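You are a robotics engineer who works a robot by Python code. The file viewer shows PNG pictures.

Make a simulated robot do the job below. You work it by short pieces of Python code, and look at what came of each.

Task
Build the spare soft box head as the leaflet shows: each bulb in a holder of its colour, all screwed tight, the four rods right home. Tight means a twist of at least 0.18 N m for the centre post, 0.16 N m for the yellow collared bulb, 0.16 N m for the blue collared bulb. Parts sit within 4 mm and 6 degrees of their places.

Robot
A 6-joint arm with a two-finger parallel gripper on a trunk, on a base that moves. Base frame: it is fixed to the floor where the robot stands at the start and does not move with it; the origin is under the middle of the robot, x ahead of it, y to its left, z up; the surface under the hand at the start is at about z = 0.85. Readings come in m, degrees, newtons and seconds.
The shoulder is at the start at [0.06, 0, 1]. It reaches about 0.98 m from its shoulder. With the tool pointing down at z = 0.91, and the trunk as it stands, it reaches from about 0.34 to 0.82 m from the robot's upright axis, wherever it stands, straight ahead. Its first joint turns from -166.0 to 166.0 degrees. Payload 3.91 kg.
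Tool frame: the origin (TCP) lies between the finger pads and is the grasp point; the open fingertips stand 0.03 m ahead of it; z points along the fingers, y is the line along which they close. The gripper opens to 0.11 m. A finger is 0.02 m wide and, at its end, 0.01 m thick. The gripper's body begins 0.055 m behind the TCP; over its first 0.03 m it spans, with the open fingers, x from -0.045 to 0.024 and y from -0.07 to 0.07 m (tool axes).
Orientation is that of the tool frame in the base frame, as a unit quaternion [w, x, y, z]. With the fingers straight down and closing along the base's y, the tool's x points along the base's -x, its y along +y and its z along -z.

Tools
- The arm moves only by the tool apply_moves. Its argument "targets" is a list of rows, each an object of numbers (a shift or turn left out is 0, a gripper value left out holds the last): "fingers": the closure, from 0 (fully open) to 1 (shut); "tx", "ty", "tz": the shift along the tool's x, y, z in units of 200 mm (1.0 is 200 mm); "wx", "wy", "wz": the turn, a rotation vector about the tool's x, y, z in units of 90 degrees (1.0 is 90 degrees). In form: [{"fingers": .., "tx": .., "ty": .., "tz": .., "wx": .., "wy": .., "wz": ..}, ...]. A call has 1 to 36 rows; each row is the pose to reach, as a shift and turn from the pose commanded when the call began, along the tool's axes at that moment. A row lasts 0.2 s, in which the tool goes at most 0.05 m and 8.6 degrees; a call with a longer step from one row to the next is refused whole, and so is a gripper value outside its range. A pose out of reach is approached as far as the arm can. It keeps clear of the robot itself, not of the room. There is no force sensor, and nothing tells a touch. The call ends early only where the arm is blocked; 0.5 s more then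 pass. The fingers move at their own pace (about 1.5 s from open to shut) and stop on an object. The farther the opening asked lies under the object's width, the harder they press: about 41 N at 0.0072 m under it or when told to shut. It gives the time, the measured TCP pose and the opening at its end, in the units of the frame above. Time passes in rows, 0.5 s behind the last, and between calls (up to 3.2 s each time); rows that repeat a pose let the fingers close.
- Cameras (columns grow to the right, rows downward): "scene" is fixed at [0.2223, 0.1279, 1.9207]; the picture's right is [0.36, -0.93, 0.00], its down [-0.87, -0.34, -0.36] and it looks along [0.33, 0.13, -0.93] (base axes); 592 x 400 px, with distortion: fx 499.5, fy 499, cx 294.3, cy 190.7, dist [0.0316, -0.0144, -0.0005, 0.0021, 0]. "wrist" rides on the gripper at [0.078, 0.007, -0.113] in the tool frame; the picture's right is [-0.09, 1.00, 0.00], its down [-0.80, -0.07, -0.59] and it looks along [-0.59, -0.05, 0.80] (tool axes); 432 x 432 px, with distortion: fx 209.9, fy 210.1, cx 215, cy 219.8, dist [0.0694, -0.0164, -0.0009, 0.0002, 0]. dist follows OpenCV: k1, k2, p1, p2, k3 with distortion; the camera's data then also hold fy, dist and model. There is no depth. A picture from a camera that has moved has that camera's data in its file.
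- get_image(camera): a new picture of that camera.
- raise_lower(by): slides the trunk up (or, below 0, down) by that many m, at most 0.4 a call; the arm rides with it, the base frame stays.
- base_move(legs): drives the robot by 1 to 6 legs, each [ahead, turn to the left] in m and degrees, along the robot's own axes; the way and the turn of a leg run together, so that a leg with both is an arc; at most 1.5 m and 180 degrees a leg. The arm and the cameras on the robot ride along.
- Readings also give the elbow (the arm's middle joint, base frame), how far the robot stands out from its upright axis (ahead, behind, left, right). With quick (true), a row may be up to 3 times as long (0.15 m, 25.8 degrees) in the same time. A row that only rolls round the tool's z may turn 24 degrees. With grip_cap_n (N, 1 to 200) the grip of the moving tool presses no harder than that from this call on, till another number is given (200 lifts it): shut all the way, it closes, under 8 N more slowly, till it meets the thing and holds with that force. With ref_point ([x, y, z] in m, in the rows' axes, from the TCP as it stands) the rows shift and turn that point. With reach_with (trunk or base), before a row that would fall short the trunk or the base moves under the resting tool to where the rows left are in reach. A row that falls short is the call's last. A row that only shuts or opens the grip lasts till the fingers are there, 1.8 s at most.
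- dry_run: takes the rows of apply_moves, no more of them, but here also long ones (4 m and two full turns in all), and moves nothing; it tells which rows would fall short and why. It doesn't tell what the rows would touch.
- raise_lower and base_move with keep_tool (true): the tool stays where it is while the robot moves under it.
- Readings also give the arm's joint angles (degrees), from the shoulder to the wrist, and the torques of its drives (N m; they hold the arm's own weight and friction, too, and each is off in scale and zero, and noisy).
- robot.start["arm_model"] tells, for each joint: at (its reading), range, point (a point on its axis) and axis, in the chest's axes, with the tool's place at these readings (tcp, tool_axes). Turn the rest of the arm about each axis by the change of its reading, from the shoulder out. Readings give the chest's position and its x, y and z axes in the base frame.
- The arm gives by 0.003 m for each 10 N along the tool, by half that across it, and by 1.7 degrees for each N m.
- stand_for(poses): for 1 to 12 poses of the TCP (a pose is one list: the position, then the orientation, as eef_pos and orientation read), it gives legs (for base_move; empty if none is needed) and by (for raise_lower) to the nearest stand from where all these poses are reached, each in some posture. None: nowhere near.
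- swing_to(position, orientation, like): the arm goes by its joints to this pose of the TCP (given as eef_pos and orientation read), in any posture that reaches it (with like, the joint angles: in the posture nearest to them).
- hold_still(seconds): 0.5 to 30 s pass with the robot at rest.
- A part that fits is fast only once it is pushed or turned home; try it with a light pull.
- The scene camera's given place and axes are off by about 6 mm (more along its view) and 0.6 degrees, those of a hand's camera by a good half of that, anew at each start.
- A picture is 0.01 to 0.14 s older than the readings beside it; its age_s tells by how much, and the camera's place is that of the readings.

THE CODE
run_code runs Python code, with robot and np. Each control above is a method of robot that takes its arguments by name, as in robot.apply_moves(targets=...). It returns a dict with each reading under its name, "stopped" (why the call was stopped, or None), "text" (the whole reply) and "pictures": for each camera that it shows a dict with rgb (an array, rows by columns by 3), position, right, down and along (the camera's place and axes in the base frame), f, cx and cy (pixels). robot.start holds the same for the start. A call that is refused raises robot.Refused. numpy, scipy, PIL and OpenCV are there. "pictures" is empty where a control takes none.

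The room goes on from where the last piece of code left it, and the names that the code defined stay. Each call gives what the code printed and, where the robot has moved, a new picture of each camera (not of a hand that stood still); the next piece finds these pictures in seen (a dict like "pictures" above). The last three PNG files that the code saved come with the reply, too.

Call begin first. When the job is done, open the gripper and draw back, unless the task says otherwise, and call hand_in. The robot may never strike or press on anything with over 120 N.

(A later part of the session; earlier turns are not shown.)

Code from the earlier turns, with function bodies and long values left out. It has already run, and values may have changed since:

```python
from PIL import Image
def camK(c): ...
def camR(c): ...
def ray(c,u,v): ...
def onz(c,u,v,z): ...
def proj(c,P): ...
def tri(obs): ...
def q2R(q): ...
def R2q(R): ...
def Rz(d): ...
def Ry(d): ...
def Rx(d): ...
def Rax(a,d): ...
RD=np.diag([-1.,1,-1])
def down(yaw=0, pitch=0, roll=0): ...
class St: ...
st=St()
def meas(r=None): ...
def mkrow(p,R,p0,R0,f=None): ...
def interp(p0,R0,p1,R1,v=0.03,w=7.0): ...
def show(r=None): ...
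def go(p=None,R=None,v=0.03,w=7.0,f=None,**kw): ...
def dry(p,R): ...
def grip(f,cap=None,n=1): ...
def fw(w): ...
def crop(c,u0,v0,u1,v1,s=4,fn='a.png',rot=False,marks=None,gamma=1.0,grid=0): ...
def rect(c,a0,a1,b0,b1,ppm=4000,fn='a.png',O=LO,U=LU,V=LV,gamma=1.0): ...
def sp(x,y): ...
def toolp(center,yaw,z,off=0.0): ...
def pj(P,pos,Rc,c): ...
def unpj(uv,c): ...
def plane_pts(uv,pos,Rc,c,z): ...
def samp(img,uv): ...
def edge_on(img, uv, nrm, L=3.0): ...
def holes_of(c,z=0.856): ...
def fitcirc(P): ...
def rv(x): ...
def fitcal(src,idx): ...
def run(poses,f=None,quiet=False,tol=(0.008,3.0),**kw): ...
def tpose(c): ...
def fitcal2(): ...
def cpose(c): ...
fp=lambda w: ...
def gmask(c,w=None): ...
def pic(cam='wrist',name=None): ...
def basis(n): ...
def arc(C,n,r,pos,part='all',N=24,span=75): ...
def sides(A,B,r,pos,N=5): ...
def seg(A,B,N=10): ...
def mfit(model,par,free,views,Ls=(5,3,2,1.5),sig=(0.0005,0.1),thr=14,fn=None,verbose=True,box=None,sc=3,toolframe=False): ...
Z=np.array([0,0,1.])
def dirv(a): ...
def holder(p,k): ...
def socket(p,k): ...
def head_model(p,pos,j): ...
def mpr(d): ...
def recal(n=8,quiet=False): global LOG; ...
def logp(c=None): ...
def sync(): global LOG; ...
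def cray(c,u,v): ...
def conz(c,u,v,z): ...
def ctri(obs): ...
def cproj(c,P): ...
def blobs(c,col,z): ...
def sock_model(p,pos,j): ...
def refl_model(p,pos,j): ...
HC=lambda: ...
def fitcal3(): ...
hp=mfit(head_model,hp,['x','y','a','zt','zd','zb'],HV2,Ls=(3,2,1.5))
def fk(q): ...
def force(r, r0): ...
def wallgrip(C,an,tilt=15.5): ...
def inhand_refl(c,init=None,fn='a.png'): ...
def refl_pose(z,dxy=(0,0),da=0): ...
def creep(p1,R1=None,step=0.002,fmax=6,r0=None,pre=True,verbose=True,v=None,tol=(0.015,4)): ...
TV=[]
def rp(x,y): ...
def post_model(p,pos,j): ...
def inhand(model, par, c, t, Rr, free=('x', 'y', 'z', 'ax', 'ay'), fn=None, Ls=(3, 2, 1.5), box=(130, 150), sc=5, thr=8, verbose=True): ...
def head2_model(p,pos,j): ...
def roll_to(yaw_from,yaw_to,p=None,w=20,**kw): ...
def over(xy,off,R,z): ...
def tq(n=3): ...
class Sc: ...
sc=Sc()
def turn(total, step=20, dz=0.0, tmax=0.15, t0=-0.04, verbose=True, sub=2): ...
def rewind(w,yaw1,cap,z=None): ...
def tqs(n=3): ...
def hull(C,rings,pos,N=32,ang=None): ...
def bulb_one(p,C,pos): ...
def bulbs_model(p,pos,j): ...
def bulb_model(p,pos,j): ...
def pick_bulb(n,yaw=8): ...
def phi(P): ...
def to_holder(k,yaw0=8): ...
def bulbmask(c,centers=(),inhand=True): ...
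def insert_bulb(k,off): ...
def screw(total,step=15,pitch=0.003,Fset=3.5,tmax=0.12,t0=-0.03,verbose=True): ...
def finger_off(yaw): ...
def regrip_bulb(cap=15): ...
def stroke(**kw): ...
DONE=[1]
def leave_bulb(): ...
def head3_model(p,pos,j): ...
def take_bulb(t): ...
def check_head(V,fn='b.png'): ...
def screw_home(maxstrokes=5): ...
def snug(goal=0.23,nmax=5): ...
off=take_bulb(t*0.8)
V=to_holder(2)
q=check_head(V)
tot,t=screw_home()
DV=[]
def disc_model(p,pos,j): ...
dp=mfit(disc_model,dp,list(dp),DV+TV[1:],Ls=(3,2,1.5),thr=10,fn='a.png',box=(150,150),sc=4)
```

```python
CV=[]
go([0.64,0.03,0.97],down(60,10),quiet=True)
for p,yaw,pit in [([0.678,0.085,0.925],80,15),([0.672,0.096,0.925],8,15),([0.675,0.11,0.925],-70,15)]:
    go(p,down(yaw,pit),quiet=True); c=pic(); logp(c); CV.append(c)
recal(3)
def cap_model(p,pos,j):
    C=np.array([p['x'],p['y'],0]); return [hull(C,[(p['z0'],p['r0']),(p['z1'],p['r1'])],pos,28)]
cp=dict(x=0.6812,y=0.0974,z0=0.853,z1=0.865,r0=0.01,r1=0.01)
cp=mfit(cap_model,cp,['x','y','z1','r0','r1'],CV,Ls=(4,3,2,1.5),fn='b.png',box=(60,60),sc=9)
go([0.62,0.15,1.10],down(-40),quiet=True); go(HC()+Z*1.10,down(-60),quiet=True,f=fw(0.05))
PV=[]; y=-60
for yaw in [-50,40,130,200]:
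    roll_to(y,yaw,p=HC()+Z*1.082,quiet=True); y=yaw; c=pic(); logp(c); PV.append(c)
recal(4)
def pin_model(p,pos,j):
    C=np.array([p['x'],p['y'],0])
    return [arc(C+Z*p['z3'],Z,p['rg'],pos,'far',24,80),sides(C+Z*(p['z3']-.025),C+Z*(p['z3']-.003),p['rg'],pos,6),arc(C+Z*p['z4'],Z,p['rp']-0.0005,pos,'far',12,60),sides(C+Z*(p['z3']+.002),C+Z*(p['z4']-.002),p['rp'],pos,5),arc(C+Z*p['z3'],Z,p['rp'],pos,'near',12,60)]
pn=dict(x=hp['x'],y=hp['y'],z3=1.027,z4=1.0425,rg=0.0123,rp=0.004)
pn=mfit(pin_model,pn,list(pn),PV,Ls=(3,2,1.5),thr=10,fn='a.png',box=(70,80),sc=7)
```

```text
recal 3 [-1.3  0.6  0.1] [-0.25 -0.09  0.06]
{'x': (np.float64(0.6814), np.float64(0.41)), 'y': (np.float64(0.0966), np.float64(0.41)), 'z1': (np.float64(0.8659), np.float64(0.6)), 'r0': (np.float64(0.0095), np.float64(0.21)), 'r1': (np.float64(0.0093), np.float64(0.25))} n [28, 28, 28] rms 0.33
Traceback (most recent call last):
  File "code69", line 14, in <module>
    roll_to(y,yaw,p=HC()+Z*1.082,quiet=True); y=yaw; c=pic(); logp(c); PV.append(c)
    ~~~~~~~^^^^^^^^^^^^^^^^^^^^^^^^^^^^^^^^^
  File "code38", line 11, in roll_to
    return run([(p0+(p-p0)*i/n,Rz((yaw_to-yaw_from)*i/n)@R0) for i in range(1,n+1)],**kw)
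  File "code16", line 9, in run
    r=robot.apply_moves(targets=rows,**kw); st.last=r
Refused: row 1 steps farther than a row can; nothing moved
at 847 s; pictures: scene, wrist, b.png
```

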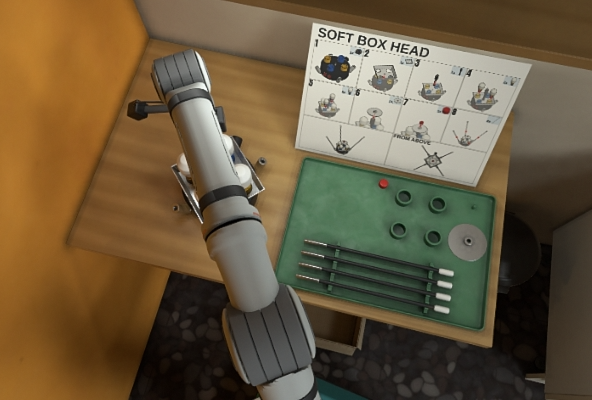

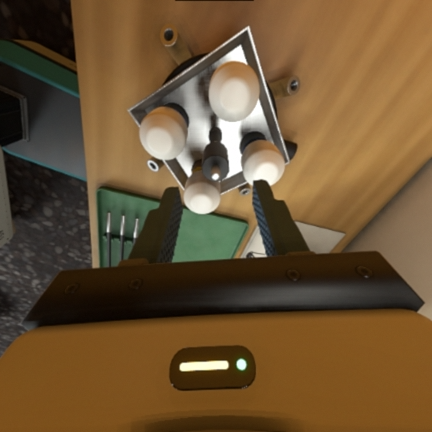

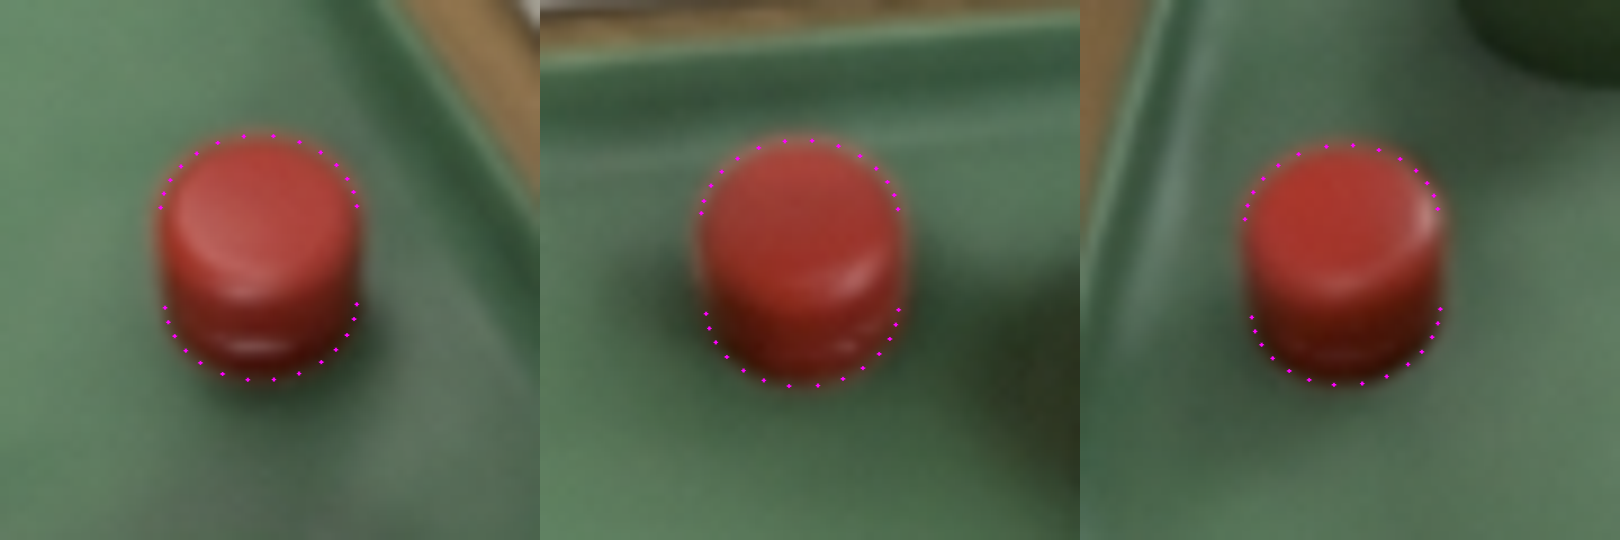

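```python
go(HC()+Z*1.082,down(-50),v=0.01,quiet=True)
PV=[]; y=-50
for yaw in [-50,40,130,200]:
    if yaw!=y: roll_to(y,yaw,quiet=True)
    y=yaw; c=pic(); logp(c); PV.append(c)
recal(4)
def pin_model(p,pos,j):
    C=np.array([p['x'],p['y'],0])
    return [arc(C+Z*p['z3'],Z,p['rg'],pos,'far',24,80),sides(C+Z*(p['z3']-.025),C+Z*(p['z3']-.003),p['rg'],pos,6),arc(C+Z*p['z4'],Z,p['rp']-0.0005,pos,'far',12,60),sides(C+Z*(p['z3']+.002),C+Z*(p['z4']-.002),p['rp'],pos,5),arc(C+Z*p['z3'],Z,p['rp'],pos,'near',12,60)]
pn=dict(x=hp['x'],y=hp['y'],z3=1.027,z4=1.0425,rg=0.0123,rp=0.004)
pn=mfit(pin_model,pn,list(pn),PV,Ls=(3,2,1.5),thr=10,fn='a.png',box=(70,80),sc=7)
for c in PV:
    pl2=dict(pn,x=0,y=0,z3=pn['z3']-1.082,z4=pn['z4']-1.082)
    t,_=inhand(pin_model,pl2,c,np.zeros(3),RD.T,free=('x','y'),verbose=False); print(t, c['cR']@t)
```

```text
recal 4 [ 1.3 -0.2  0.5] [ 0.12  0.06 -0.02]
{'x': (np.float64(0.5323), np.float64(0.34)), 'y': (np.float64(0.4298), np.float64(0.33)), 'z3': (np.float64(1.0247), np.float64(0.82)), 'z4': (np.float64(1.041), np.float64(0.77)), 'rg': (np.float64(0.0125), np.float64(0.12)), 'rp': (np.float64(0.004), np.float64(0.11))} n [39, 43, 40, 39] rms 0.49
[ 0.0017 -0.0011  0.    ] [-0.0019  0.0005  0.    ]
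[0.0013 0.0005 0.    ] [-0.0014 -0.0005  0.    ]
[-0.0006  0.0001  0.    ] [-0.0005  0.0003 -0.    ]
[-0.0017 -0.0004  0.    ] [-0.0017 -0.0002 -0.    ]
at 853 s; pictures: scene, wrist, a.png
```

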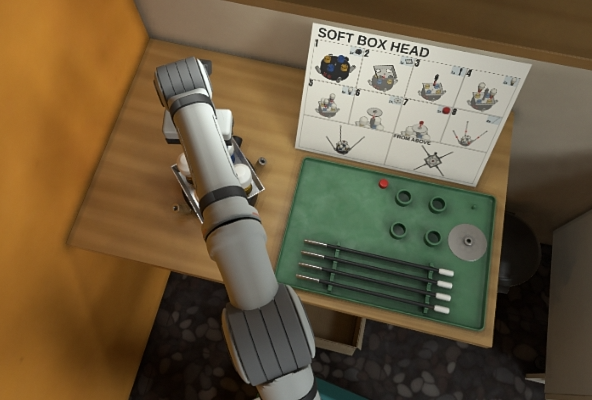

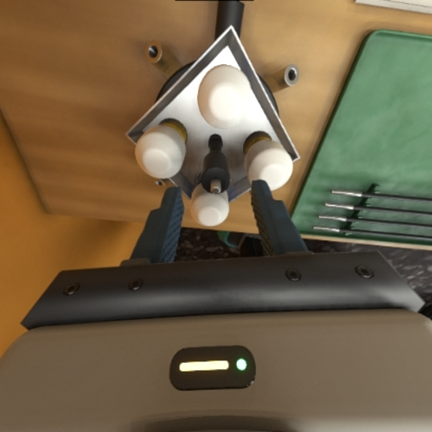

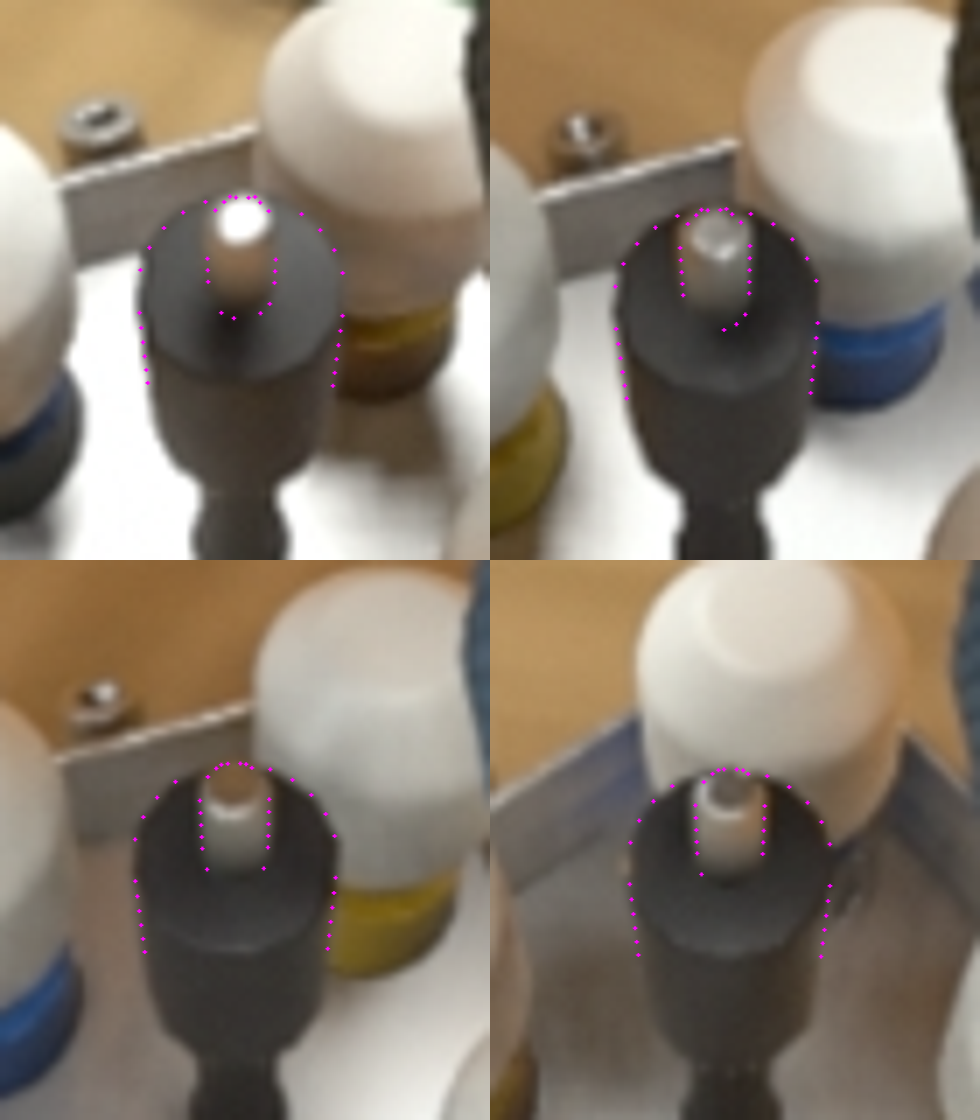

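```python
roll_to(200,30,quiet=True)
go(HC()+Z*1.11,quiet=True)
go([0.60,0.05,1.06],down(8),quiet=True,f=fw(0.032))
P=np.array([dp['x'],dp['y'],0])
go(P+Z*0.93,quiet=True); go(P+Z*0.895,v=0.012,quiet=True)
dl=dict(dp,x=0,y=0,z1=0.0,z2=dp['z2']-dp['z1'])
c=pic(); h=tpose(c)[0][2]-dp['z1']
t,_=inhand(disc_model,dl,c,np.array([0,0,h]),RD.T,free=('x','y','z'),fn='a.png',box=(170,150),thr=10); print(h,t)
go(st.p+st.R@np.array([t[0],t[1],0]),quiet=True)
ok=creep(st.p-Z*0.012,step=0.0012,fmax=2.0)
```

```text
{'x': (np.float64(0.0014), np.float64(0.24)), 'y': (np.float64(0.0009), np.float64(0.12)), 'z': (np.float64(-0.0006), np.float64(0.43))} n [66] rms 0.5
0.038132000757868156 [0.0014 0.0009 0.0375]
cmd [ 0.6202 -0.1145  0.8938] err [ 0.3 -1.3 -0.7] F [-0. -0. -0.] Fax 0.0 w 0.0325 t7 -0.04
cmd [ 0.6202 -0.1145  0.8926] err [ 0.3 -1.2  0.1] F [-0.1  0.1 -0.6] Fax -0.6 w 0.0325 t7 -0.05
cmd [ 0.6202 -0.1145  0.8914] err [-0.  -0.6 -0.2] F [ 0.1 -0.1 -0.5] Fax -0.5 w 0.0325 t7 0.0
cmd [ 0.6202 -0.1145  0.8902] err [ 1.  -0.2 -0.4] F [0.3 0.1 0.5] Fax 0.5 w 0.0325 t7 -0.05
cmd [ 0.6202 -0.1145  0.889 ] err [-0.9  0.5  0. ] F [ 0.5 -0.3 -0.2] Fax -0.2 w 0.0325 t7 -0.11
cmd [ 0.6202 -0.1145  0.8878] err [ 0.7 -1.1  1. ] F [-0.4 -0.1 -0.3] Fax -0.3 w 0.0325 t7 -0.08
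cmd [ 0.6202 -0.1145  0.8866] err [-0.1  0.5 -0.4] F [ 0.1 -0.1  0.6] Fax 0.6 w 0.0325 t7 -0.02
cmd [ 0.6202 -0.1145  0.8854] err [ 0.4 -0.7  1.4] F [-0.2  0.1 -0. ] Fax -0.0 w 0.0325 t7 -0.09
cmd [ 0.6202 -0.1145  0.8842] err [ 0.2 -1.   1.4] F [ 1.9 -0.8  5.8] Fax 5.8 w 0.0324 t7 0.06
at 868 s; pictures: scene, wrist, a.png
```

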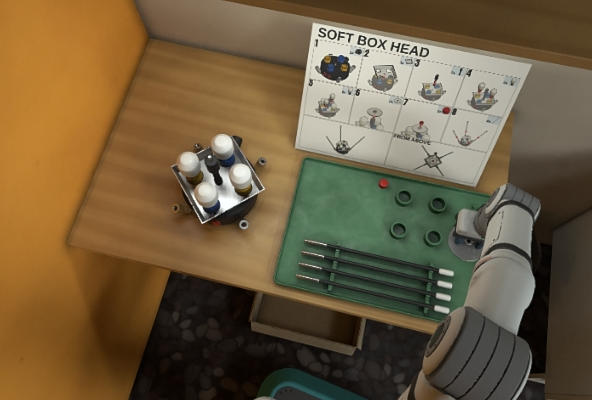

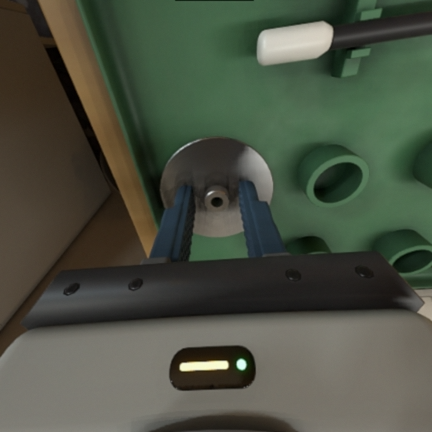

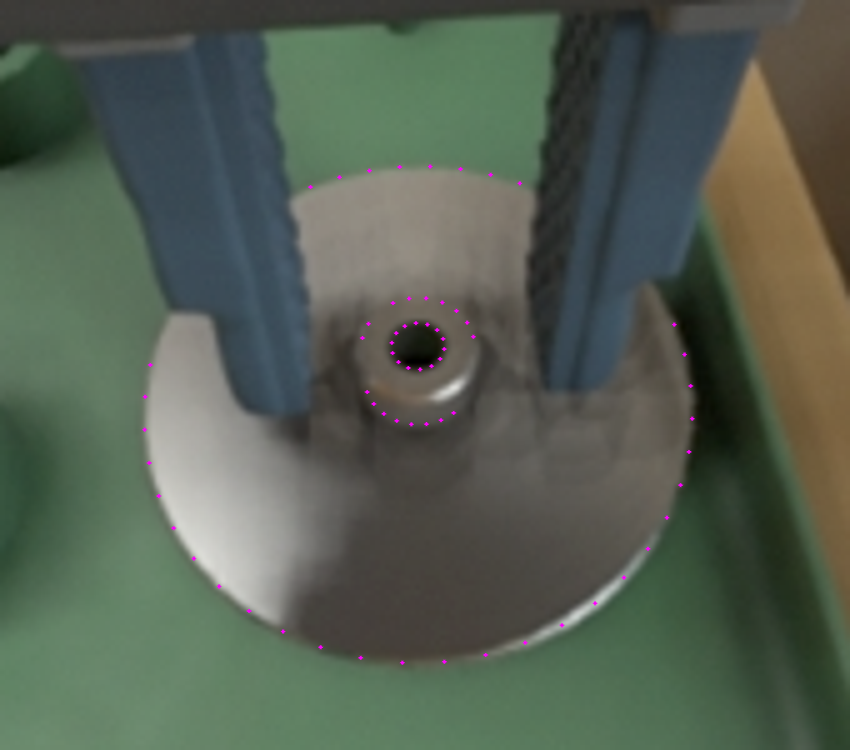

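```python
go([st.p[0],st.p[1],0.8862],v=0.001,quiet=True)
grip(1.0,cap=20,n=3)
go(st.p+Z*0.01,v=0.003,quiet=True); go(st.p+Z*0.04,v=0.01)
c=pic(); DH=inhand(disc_model,dl,c,np.array([0,0,0.0306]),RD.T,fn='a.png',box=(170,150),thr=10); print(DH[0])
DH0=inhand(disc_model,dl,c,np.array([0,0,0.0306]),RD.T,free=('x','y'),thr=10); print(DH0[0])
```

```text
t 870.6 p [ 0.6202 -0.1158  0.8855] err mm [-0.  -1.3 -0.7] rot [ 0.02 -0.23  0.02] w 0.0171 q [11.6, 35.8, 0.0, 94.6, 0.1, 49.4, -19.7] tq [0.78, -21.24, -0.52, -5.37, -0.09, -0.24, -0.06] 
t 873.0 p [ 0.6195 -0.1146  0.9365] err mm [-0.7 -0.1  0.3] rot [ 0.02 -0.23  0.02] w 0.0171 q [11.6, 31.9, 0.0, 92.6, 0.1, 55.3, -19.7] tq [0.55, -22.46, -0.65, -6.99, -0.01, -0.16, -0.09] 
{'x': (np.float64(-0.0007), np.float64(0.26)), 'y': (np.float64(0.0004), np.float64(0.13)), 'z': (np.float64(-0.0006), np.float64(0.5)), 'ax': (np.float64(1.72), np.float64(0.9)), 'ay': (np.float64(1.06), np.float64(0.66))} n [54] rms 0.49
[-0.0007  0.0004  0.03  ]
{'x': (np.float64(-0.0008), np.float64(0.14)), 'y': (np.float64(0.0004), np.float64(0.15))} n [53] rms 0.53
[-0.0008  0.0004  0.0306]
at 873 s; pictures: scene, wrist, a.png
```

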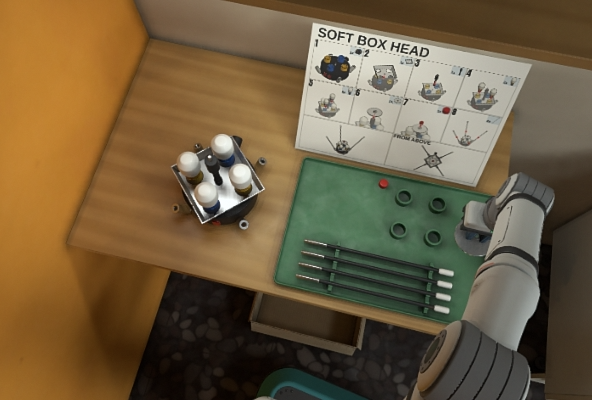

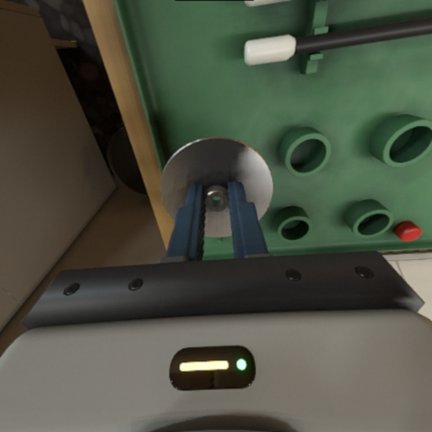

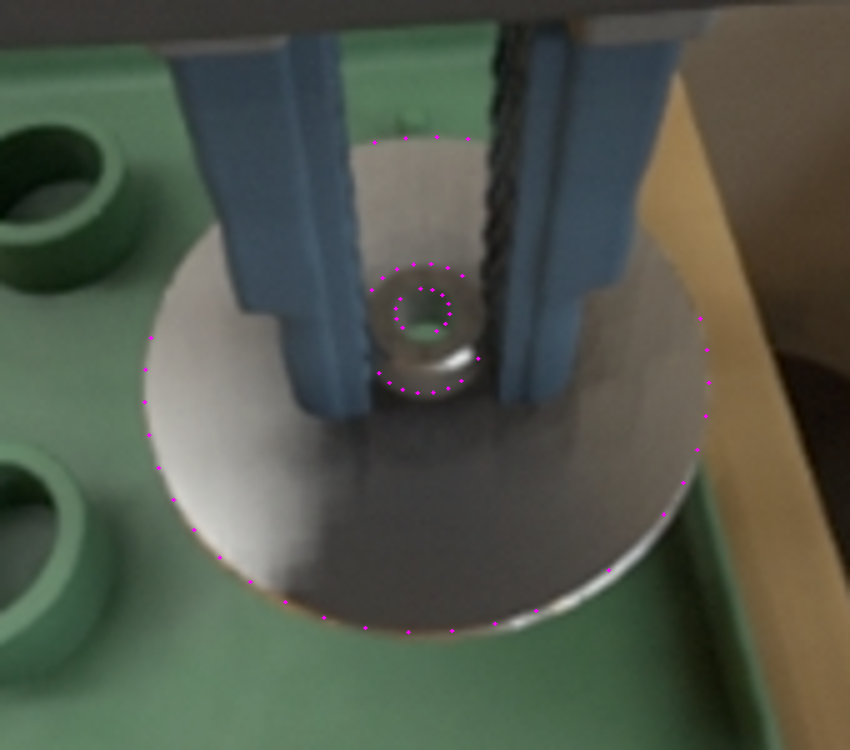

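```python
off=np.array([-0.0007,0.0003,0]); R=down(40); PIN=np.array([pn['x'],pn['y'],0])
go([st.p[0],st.p[1],1.02],v=0.02,quiet=True)
go([0.56,0.25,1.11],R,quiet=True); go(over(PIN,off,R,1.11),R,quiet=True); c=pic(); logp(c)
for z in [1.095,1.085,1.079]:
    go(over(PIN,off,R,z),R,v=0.008,quiet=True); c=pic(); logp(c); print((tpose(c)[0]-st.p)*1000)
recal(8)
go(over(PIN,off,R,1.078),R,quiet=True)
ok=creep(over(PIN,off,R,1.054),step=0.0015,fmax=3.5); print(ok,'disc bottom',meas()[0][2]-0.033)
c=pic(); crop(c,160,130,280,250,7,'a.png',rot=True)
```

```text
[ 0.5571  0.8235 -0.0744]
[-0.7269 -0.6775 -0.2877]
[-0.0576 -0.5799 -0.2209]
recal 8 [0.1 0.  0. ] [-0.08  0.02 -0.07]
cmd [0.5319 0.4291 1.0765] err [ 0.3 -0.3  1.3] F [-0. -0. -0.] Fax 0.0 w 0.0171 t7 -0.03
cmd [0.5319 0.4291 1.075 ] err [-0.7 -0.   0.7] F [-0.1  0.3 -0.9] Fax -0.9 w 0.0171 t7 -0.04
cmd [0.5319 0.4291 1.0735] err [-0.5 -0.1  0.4] F [0.1 0.5 0.4] Fax 0.4 w 0.0171 t7 -0.01
cmd [0.5319 0.4291 1.072 ] err [-0.3  0.4 -0.6] F [0.  0.1 1. ] Fax 1.0 w 0.0171 t7 -0.06
cmd [0.5319 0.4291 1.0705] err [ 0.4 -0.1  1.1] F [-0.4  1.8 -0.3] Fax -0.3 w 0.0171 t7 -0.05
cmd [0.5319 0.4291 1.069 ] err [ 0.2 -0.   0.9] F [0.9 1.5 0.3] Fax 0.3 w 0.0171 t7 -0.02
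cmd [0.5319 0.4291 1.0675] err [-0.3 -0.8  0.5] F [0.2 0.6 0.3] Fax 0.3 w 0.0171 t7 -0.05
cmd [0.5319 0.4291 1.066 ] err [-0.3  0.6  0.8] F [ 2.2  2.1 -0.1] Fax -0.1 w 0.0171 t7 -0.02
cmd [0.5319 0.4291 1.0645] err [ 0.3 -0.1  0.5] F [ 0.5  0.6 -0.3] Fax -0.3 w 0.0171 t7 -0.04
cmd [0.5319 0.4291 1.063 ] err [-0.7  0.4  0.7] F [ 0.6 -0.1 -0.1] Fax -0.1 w 0.0171 t7 -0.12
cmd [0.5319 0.4291 1.0615] err [ 1.1 -0.4  0. ] F [0.3 0.1 0.1] Fax 0.1 w 0.0171 t7 -0.04
cmd [0.5319 0.4291 1.06  ] err [0.7 0.7 1.7] F [0.2 0.3 0.5] Fax 0.5 w 0.0171 t7 -0.04
cmd [0.5319 0.4291 1.0585] err [-0.   0.7 -0.2] F [ 0.5 -0.   0.3] Fax 0.3 w 0.0171 t7 -0.11
cmd [0.5319 0.4291 1.057 ] err [-0.   0.7  1.3] F [0.2 0.1 3. ] Fax 3.0 w 0.0171 t7 -0.04
cmd [0.5319 0.4291 1.0555] err [-0.   0.4  2.8] F [0.1 2.4 5.1] Fax 5.1 w 0.0171 t7 -0.05
False disc bottom 1.0253
at 891 s; pictures: scene, wrist, a.png
```

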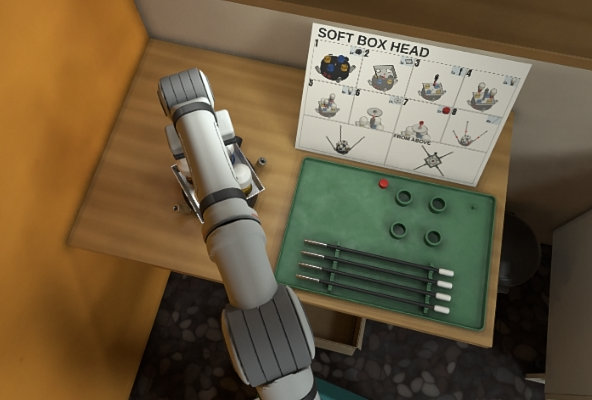

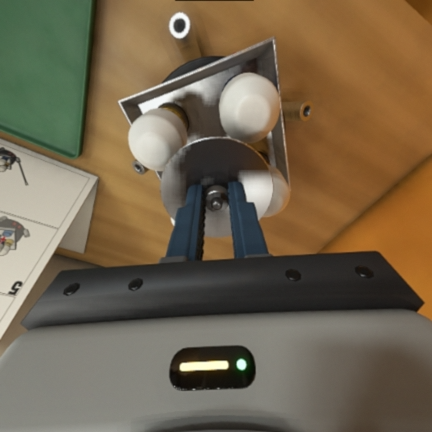

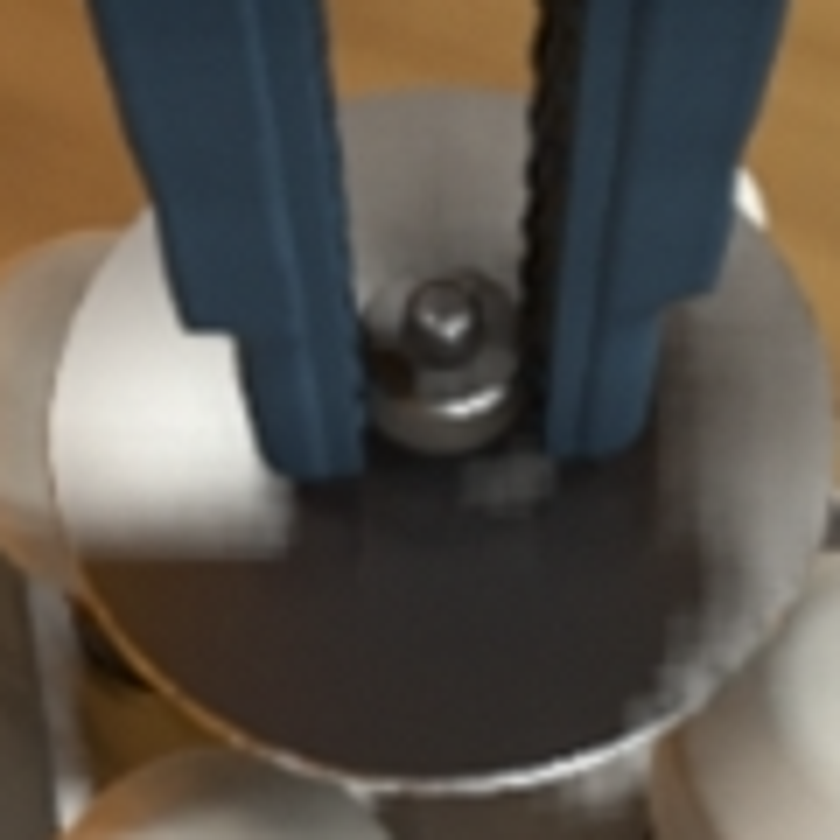

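```python
go(st.p+Z*0.0025,v=0.002,quiet=True)
grip(fw(0.034))
go(st.p+Z*0.05,v=0.012,quiet=True); c=pic('wrist','disc_on'); crop(c,130,90,300,240,5,'b.png',rot=True)
go([0.60,0.22,1.10],down(20),quiet=True)
P=np.array([cp['x'],cp['y'],0])
go(P+Z*0.95,down(8),quiet=True); go(P+Z*0.90,v=0.012,quiet=True)
cl=dict(cp,x=0,y=0,z0=0.0,z1=cp['z1']-cp['z0'])
c=pic(); h=tpose(c)[0][2]-cp['z0']
t,_=inhand(cap_model,cl,c,np.array([0,0,h]),RD.T,free=('x','y'),box=(80,80),thr=10); print(h,t, tpose(c)[1].T@(P+Z*0.853-tpose(c)[0]))
go(st.p+st.R@np.array([t[0],t[1],0])*0.8,quiet=True)
go([st.p[0],st.p[1],0.8855],v=0.005)
c=pic(); t,_=inhand(cap_model,cl,c,np.array([0,0,0.0325]),RD.T,free=('x','y'),fn='a.png',box=(80,80),sc=8,thr=10); print(t)
```

```text
t 892.5 p [0.5338 0.4296 1.059 ] err mm [1.9 0.5 1. ] rot [ 0.15 -0.07 -0.12] w 0.0343 q [-42.3, 36.4, 0.0, 64.8, 0.0, 78.7, 2.5] tq [0.5, -24.41, -0.7, -7.18, 0.0, -0.17, -0.05] 
{'x': (np.float64(-0.0003), np.float64(0.22)), 'y': (np.float64(0.0001), np.float64(0.25))} n [27] rms 0.52
0.04611783147544801 [-0.0003  0.0001  0.0461] [ 0.0001 -0.0008  0.0461]
t 900.6 p [0.6817 0.0968 0.8836] err mm [ 0.   0.  -1.9] rot [0.11 0.12 0.26] w 0.0343 q [-8.8, 43.3, 0.0, 80.8, 0.2, 56.0, 0.4] tq [0.58, -26.03, -0.7, -6.62, -0.08, -0.09, 0.04] 
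{'x': (np.float64(-0.0005), np.float64(0.26)), 'y': (np.float64(-0.0008), np.float64(0.22))} n [24] rms 0.55
[-0.0005 -0.0008  0.0325]
at 901 s; pictures: scene, wrist, b.png, a.png
```

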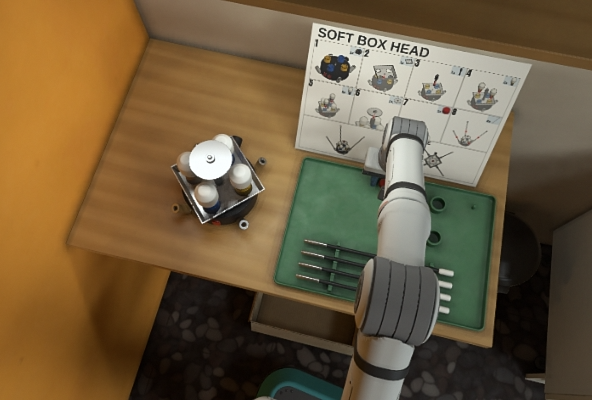

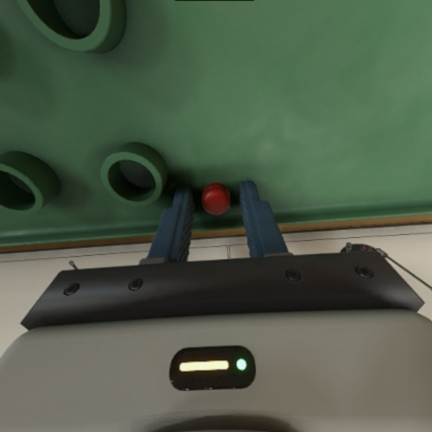

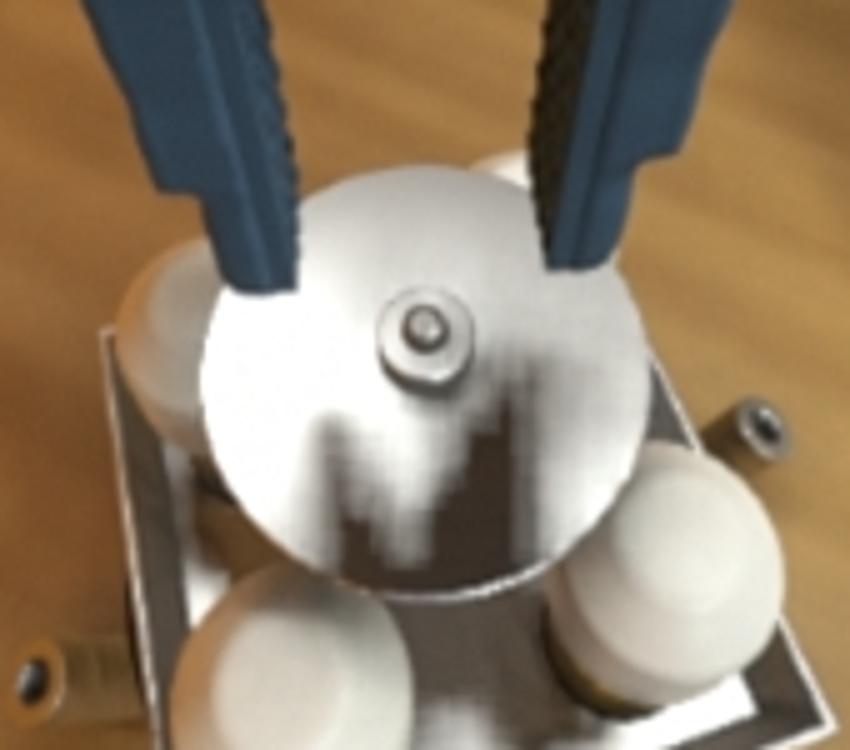

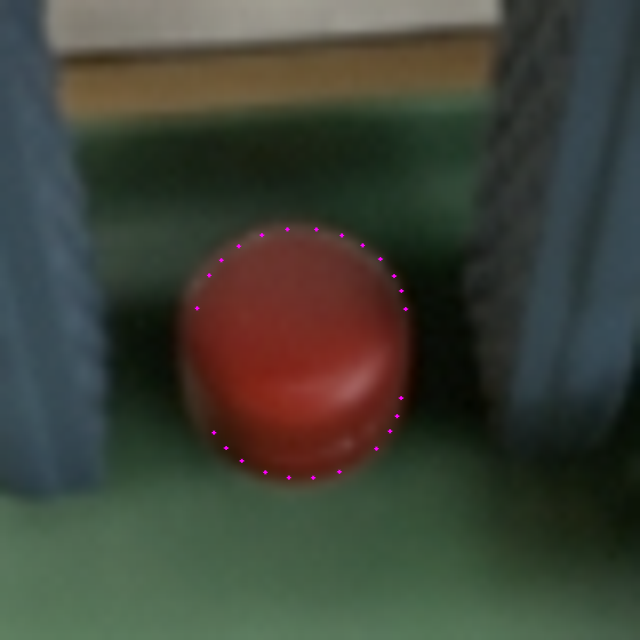

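```python
go(st.p+st.R@np.array([0,-0.0004,0]),quiet=True)
grip(1.0,cap=30,n=3)
zg=np.mean([tpose(c)[0][2],meas()[0][2],st.p[2]])-0.853
go(st.p+Z*0.012,v=0.003,quiet=True); go(st.p+Z*0.05-dirv(8)*0.01,v=0.01)
cl.update(r0=0.0098,r1=0.0097)
c=pic(); CH=inhand(cap_model,cl,c,np.array([0,0,zg]),RD.T,free=('x','y'),fn='a.png',box=(80,80),sc=8,thr=10); print(CH[0])
off=np.array([CH[0][0],CH[0][1],0]); R=down(40)
go([0.62,0.15,1.05],quiet=True); go([0.56,0.28,1.115],R,quiet=True); go(over(PIN,off,R,1.115),R,quiet=True); c=pic(); logp(c)
for z in [1.10,1.09]:
    go(over(PIN,off,R,z),R,v=0.008,quiet=True); c=pic(); logp(c); print((tpose(c)[0]-st.p)*1000)
dq=dict(dp,x=pn['x'],y=pn['y'],z1=1.0276,z2=1.0364)
def disc_rim(p,pos,j): return [arc(np.array([p['x'],p['y'],p['z1']]),Z,p['R'],pos,'all',60)]
q=mfit(disc_rim,dq,['x','y'],[c],Ls=(3,2,1.5),fn='b.png',box=(130,130),sc=6)
t,_=inhand(disc_rim,dict(dq,x=0,y=0,z1=0),c,np.array([0,0,1.09-1.0276]),RD.T,free=('x','y','z'),thr=10); print('disc in tool',t,'cap',off)
```

```text
t 902.4 p [0.6817 0.0966 0.884 ] err mm [-0.   0.2 -1.5] rot [0.11 0.12 0.26] w 0.0187 q [-8.8, 43.3, 0.0, 80.7, 0.2, 56.1, 0.4] tq [0.3, -25.89, -0.61, -6.32, -0.06, -0.17, -0.06] 
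t 905.1 p [0.6715 0.0948 0.9488] err mm [-0.3 -0.2  1.3] rot [0.11 0.12 0.26] w 0.0187 q [-8.8, 37.7, 0.0, 80.3, 0.2, 62.0, 0.4] tq [0.24, -24.37, -0.53, -7.09, -0.1, -0.04, -0.01] 
{'x': (np.float64(-0.0002), np.float64(0.24)), 'y': (np.float64(-0.0001), np.float64(0.29))} n [18] rms 0.5
[-0.0002 -0.0001  0.0314]
[-0.5898 -0.4508  0.3311]
[-0.9177  0.174   0.5149]
{'x': (np.float64(0.5325), np.float64(0.62)), 'y': (np.float64(0.4303), np.float64(0.62))} n [43] rms 0.47
{'x': (np.float64(-0.001), np.float64(0.25)), 'y': (np.float64(-0.0007), np.float64(0.14)), 'z': (np.float64(-0.0006), np.float64(0.56))} n [42] rms 0.47
disc in tool [-0.001  -0.0007  0.0618] cap [-0.0002 -0.0001  0.    ]
at 912 s; pictures: scene, wrist, a.png, b.png
```

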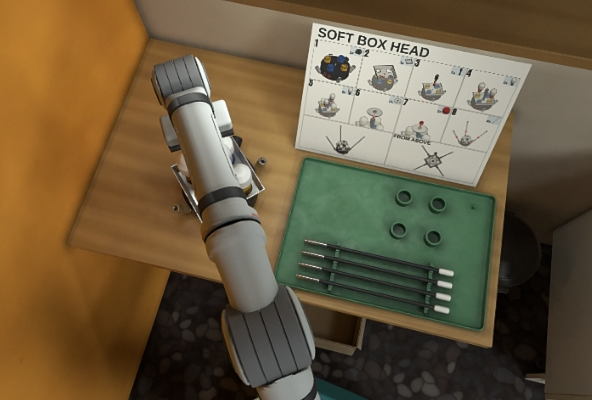

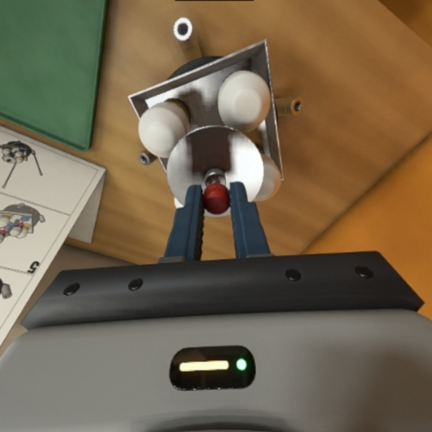

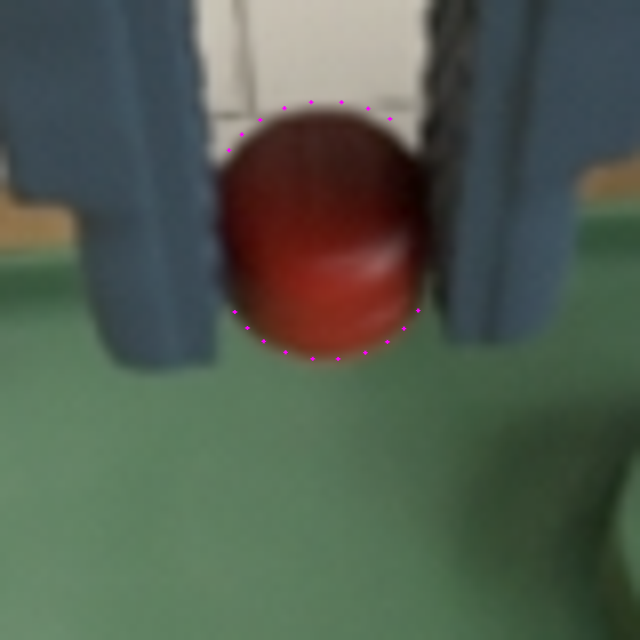

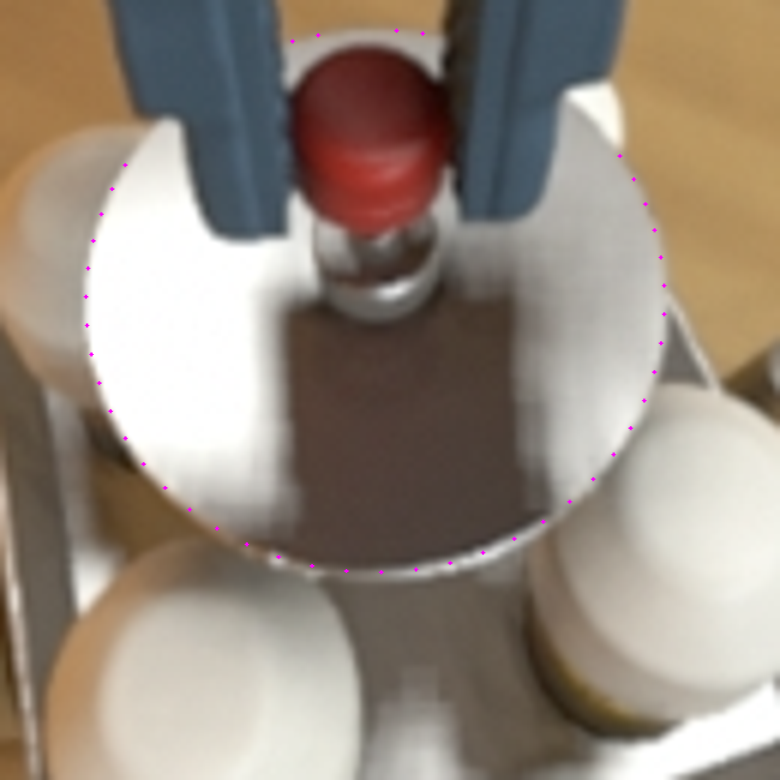

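```python
go(st.p+np.array([0.0008,0.0,0]),quiet=True)
go([st.p[0],st.p[1],1.078],v=0.004,quiet=True)
ok=creep([st.p[0],st.p[1],1.061],step=0.001,fmax=12); print(ok,'cap bottom',meas()[0][2]-zg)
c=pic(); crop(c,170,150,270,240,8,'a.png',rot=True)
```

```text
cmd [0.5328 0.4297 1.077 ] err [-0.5 -0.4  0.7] F [-0. -0. -0.] Fax 0.0 w 0.0187 t7 -0.06
cmd [0.5328 0.4297 1.076 ] err [ 0.2 -0.9 -0.4] F [-0.  -0.5  0.6] Fax 0.6 w 0.0187 t7 -0.01
cmd [0.5328 0.4297 1.075 ] err [-0.1 -0.  -1.6] F [-0.2 -0.1  0.2] Fax 0.2 w 0.0187 t7 -0.07
cmd [0.5328 0.4297 1.074 ] err [-1.2 -1.3 -1.2] F [-0.2 -0.2  0.3] Fax 0.3 w 0.0187 t7 -0.04
cmd [0.5328 0.4297 1.073 ] err [-1.1 -1.3 -0.4] F [-0.3  0.4  0.2] Fax 0.2 w 0.0187 t7 -0.05
cmd [0.5328 0.4297 1.072 ] err [-0.9 -0.3 -1.5] F [-0.3  0.2 -0.5] Fax -0.5 w 0.0187 t7 0.0
cmd [0.5328 0.4297 1.071 ] err [-0.7 -0.8 -0.5] F [0.1 0.2 0.1] Fax 0.1 w 0.0187 t7 0.0
cmd [0.5328 0.4297 1.07  ] err [-0.   0.6  0.3] F [-0.4  0.   0.7] Fax 0.7 w 0.0187 t7 -0.02
cmd [0.5328 0.4297 1.069 ] err [ 0.4 -0.2 -0.3] F [-0.6  0.1  0.3] Fax 0.3 w 0.0187 t7 -0.05
cmd [0.5328 0.4297 1.068 ] err [-0.1 -0.4  0.3] F [0.6 1.  0.5] Fax 0.5 w 0.0187 t7 -0.06
cmd [0.5328 0.4297 1.067 ] err [-0.1 -0.3  1.2] F [-0.1 -0.3  2.7] Fax 2.7 w 0.0187 t7 -0.07
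cmd [0.5328 0.4297 1.066 ] err [-0.1 -0.3  2.2] F [-0.1  0.1  4.7] Fax 4.7 w 0.0187 t7 -0.03
cmd [0.5328 0.4297 1.065 ] err [-1.6  0.3  2.8] F [0.1 0.3 6.6] Fax 6.6 w 0.0187 t7 -0.02
cmd [0.5328 0.4297 1.064 ] err [-1.5  0.4  3.8] F [-2.2 -0.9  7.5] Fax 7.5 w 0.0187 t7 -0.08
cmd [0.5328 0.4297 1.063 ] err [-1.5  0.4  4.8] F [-2.2 -1.  10.1] Fax 10.1 w 0.0187 t7 -0.04
cmd [0.5328 0.4297 1.062 ] err [-1.5  0.3  5.9] F [-0.2  2.3 10.1] Fax 10.1 w 0.0187 t7 -0.13
cmd [0.5328 0.4297 1.061 ] err [-1.6  0.3  6.9] F [ 0.8  0.5 12. ] Fax 12.0 w 0.0187 t7 -0.12
True cap bottom 1.036501824510442
at 924 s; pictures: scene, wrist, a.png
```

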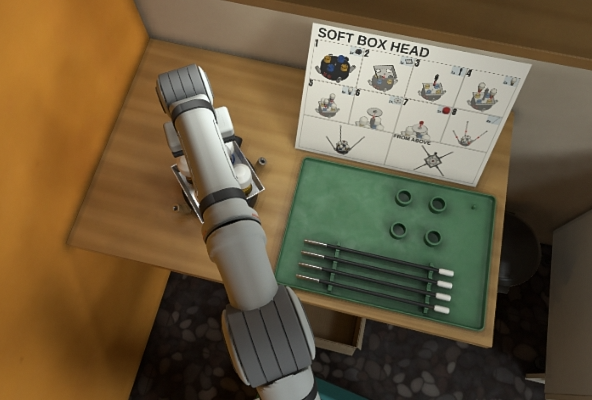

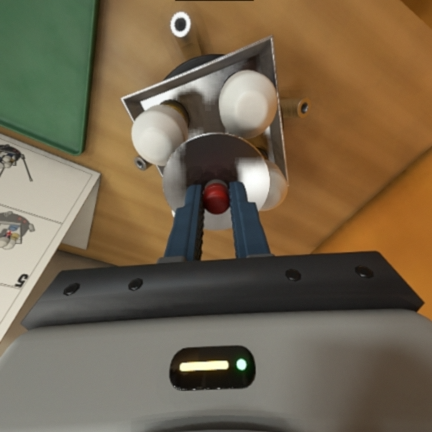

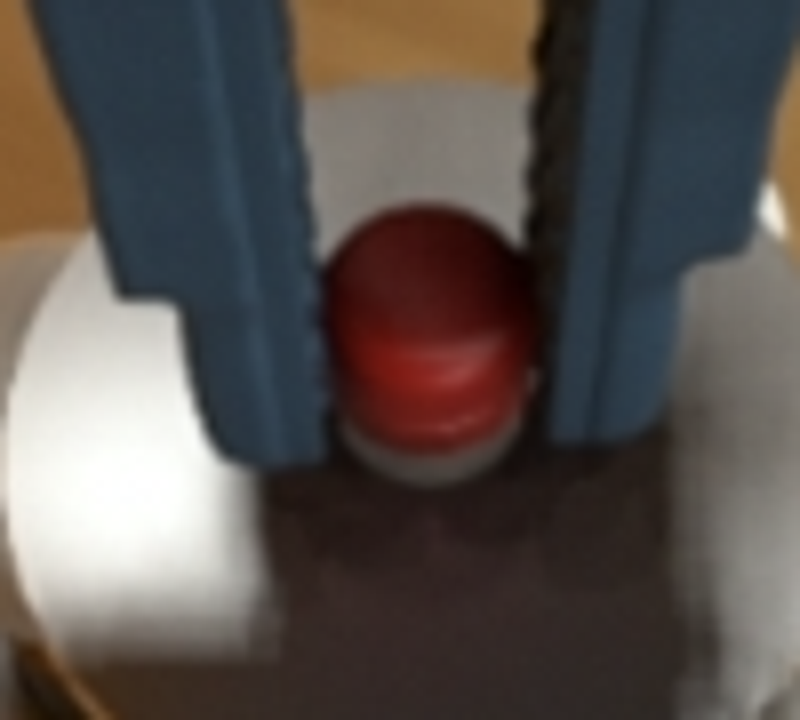

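```python
r0=creep.r0
go([st.p[0],st.p[1],1.067],v=0.003,quiet=True)
for z in [1.068,1.069,1.070,1.071]:
    go([st.p[0],st.p[1],z],v=0.001,quiet=True); r=tq(2); F=force(r,r0); print(z,meas()[0][2],F)
    if F[2]<-4: break
c=pic(); crop(c,170,150,270,240,8,'a.png',rot=True)
```

```text
1.068 1.0683 [2.2513 1.4627 0.9048]
1.069 1.0683 [ 2.4879  1.1312 -1.2122]
1.07 1.0683 [-0.9939 -0.6966 -4.9987]
at 927 s; pictures: scene, wrist, a.png
```

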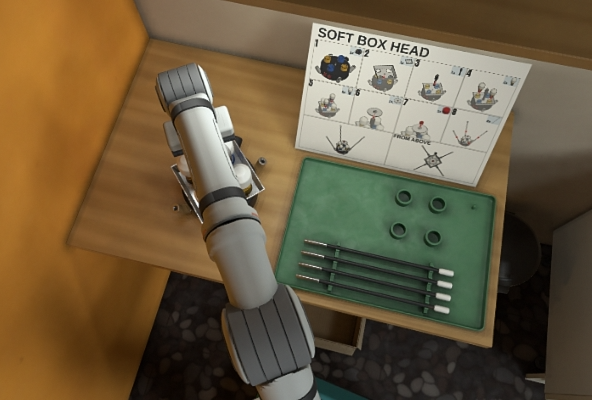

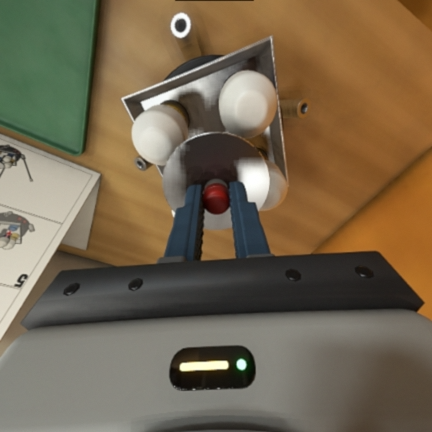

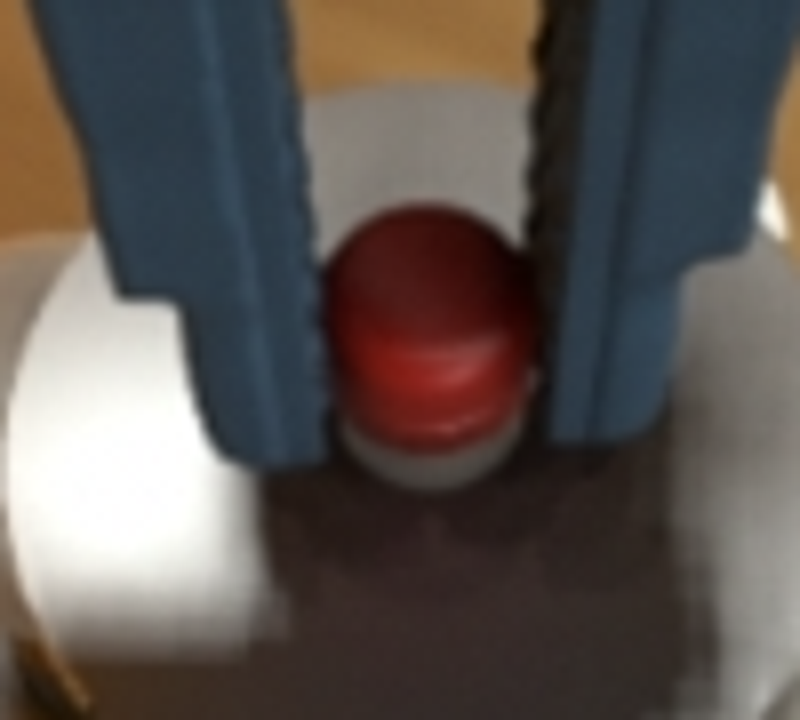

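```python
go([st.p[0],st.p[1],1.064],v=0.002,quiet=True)
ok=creep([st.p[0],st.p[1],1.056],step=0.002,fmax=24,r0=r0)
c1=pic()
go([st.p[0],st.p[1],1.068],v=0.003); c2=pic()
go([st.p[0],st.p[1],1.0705],v=0.001); print(force(tq(2),r0)); c3=pic()
go([st.p[0],st.p[1],1.0675],v=0.001,quiet=True)
Image.fromarray(np.hstack([crop(c,190,165,245,220,10,None,True,gamma=0.7) for c in (c1,c2,c3)])).save('b.png')
grip(fw(0.04))
go(st.p+Z*0.04,v=0.012,quiet=True)
go(HC()-0.085*dirv(40)+Z*1.12,down(40,0),quiet=True,f=fw(0.09))
go(HC()-0.075*dirv(40)+Z*1.075,down(40,42),quiet=True)
c=pic('wrist','side1'); u,v=cproj(c,HC()+Z*1.035)[0]; print(u,v,cpose(c)[0]); crop(c,int(u)-50,int(v)-45,int(u)+50,int(v)+35,10,'a.png',rot=True)
```

```text
cmd [0.5328 0.4297 1.062 ] err [-1.4  0.6  6.2] F [ 0.7  0.3 10.3] Fax 10.3 w 0.0187 t7 -0.13
cmd [0.5328 0.4297 1.06  ] err [-1.4  0.5  8.2] F [-0.6  1.9 14.8] Fax 14.8 w 0.0187 t7 -0.07
cmd [0.5328 0.4297 1.058 ] err [-1.4  0.5 10.2] F [-0.2  1.7 17.6] Fax 17.6 w 0.0187 t7 -0.14
cmd [0.5328 0.4297 1.056 ] err [-1.5 -0.6 11.8] F [-0.1  2.2 20.3] Fax 20.3 w 0.019 t7 -0.07
t 931.0 p [0.5314 0.4292 1.0677] err mm [-1.4 -0.5 -0.3] rot [ 0.4  -0.1  -0.27] w 0.0188 q [-42.2, 36.0, 0.0, 64.0, 0.2, 79.6, 2.4] tq [1.35, -26.43, -0.43, -8.35, -0.35, 0.44, -0.1] 
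t 931.7 p [0.5316 0.4293 1.0677] err mm [-1.2 -0.4 -2.8] rot [ 0.18  0.19 -0.23] w 0.0188 q [-42.2, 36.3, 0.0, 63.7, 0.2, 80.1, 2.3] tq [2.19, -29.24, -0.61, -10.14, -0.58, -0.32, -0.09] 
[-2.5379  1.915  -7.1162]
t 933.9 p [0.5336 0.4281 1.0678] err mm [ 0.8 -1.6  0.3] rot [ 0.25 -0.03 -0.12] w 0.0397 q [-42.1, 36.2, 0.0, 63.7, 0.2, 80.0, 2.2] tq [0.25, -23.89, -0.53, -7.3, -0.17, -0.12, 0.04] 
217.40618627323406 195.51191691513955 [0.3705 0.3021 1.1003]
at 938 s; pictures: scene, wrist, b.png, a.png
```

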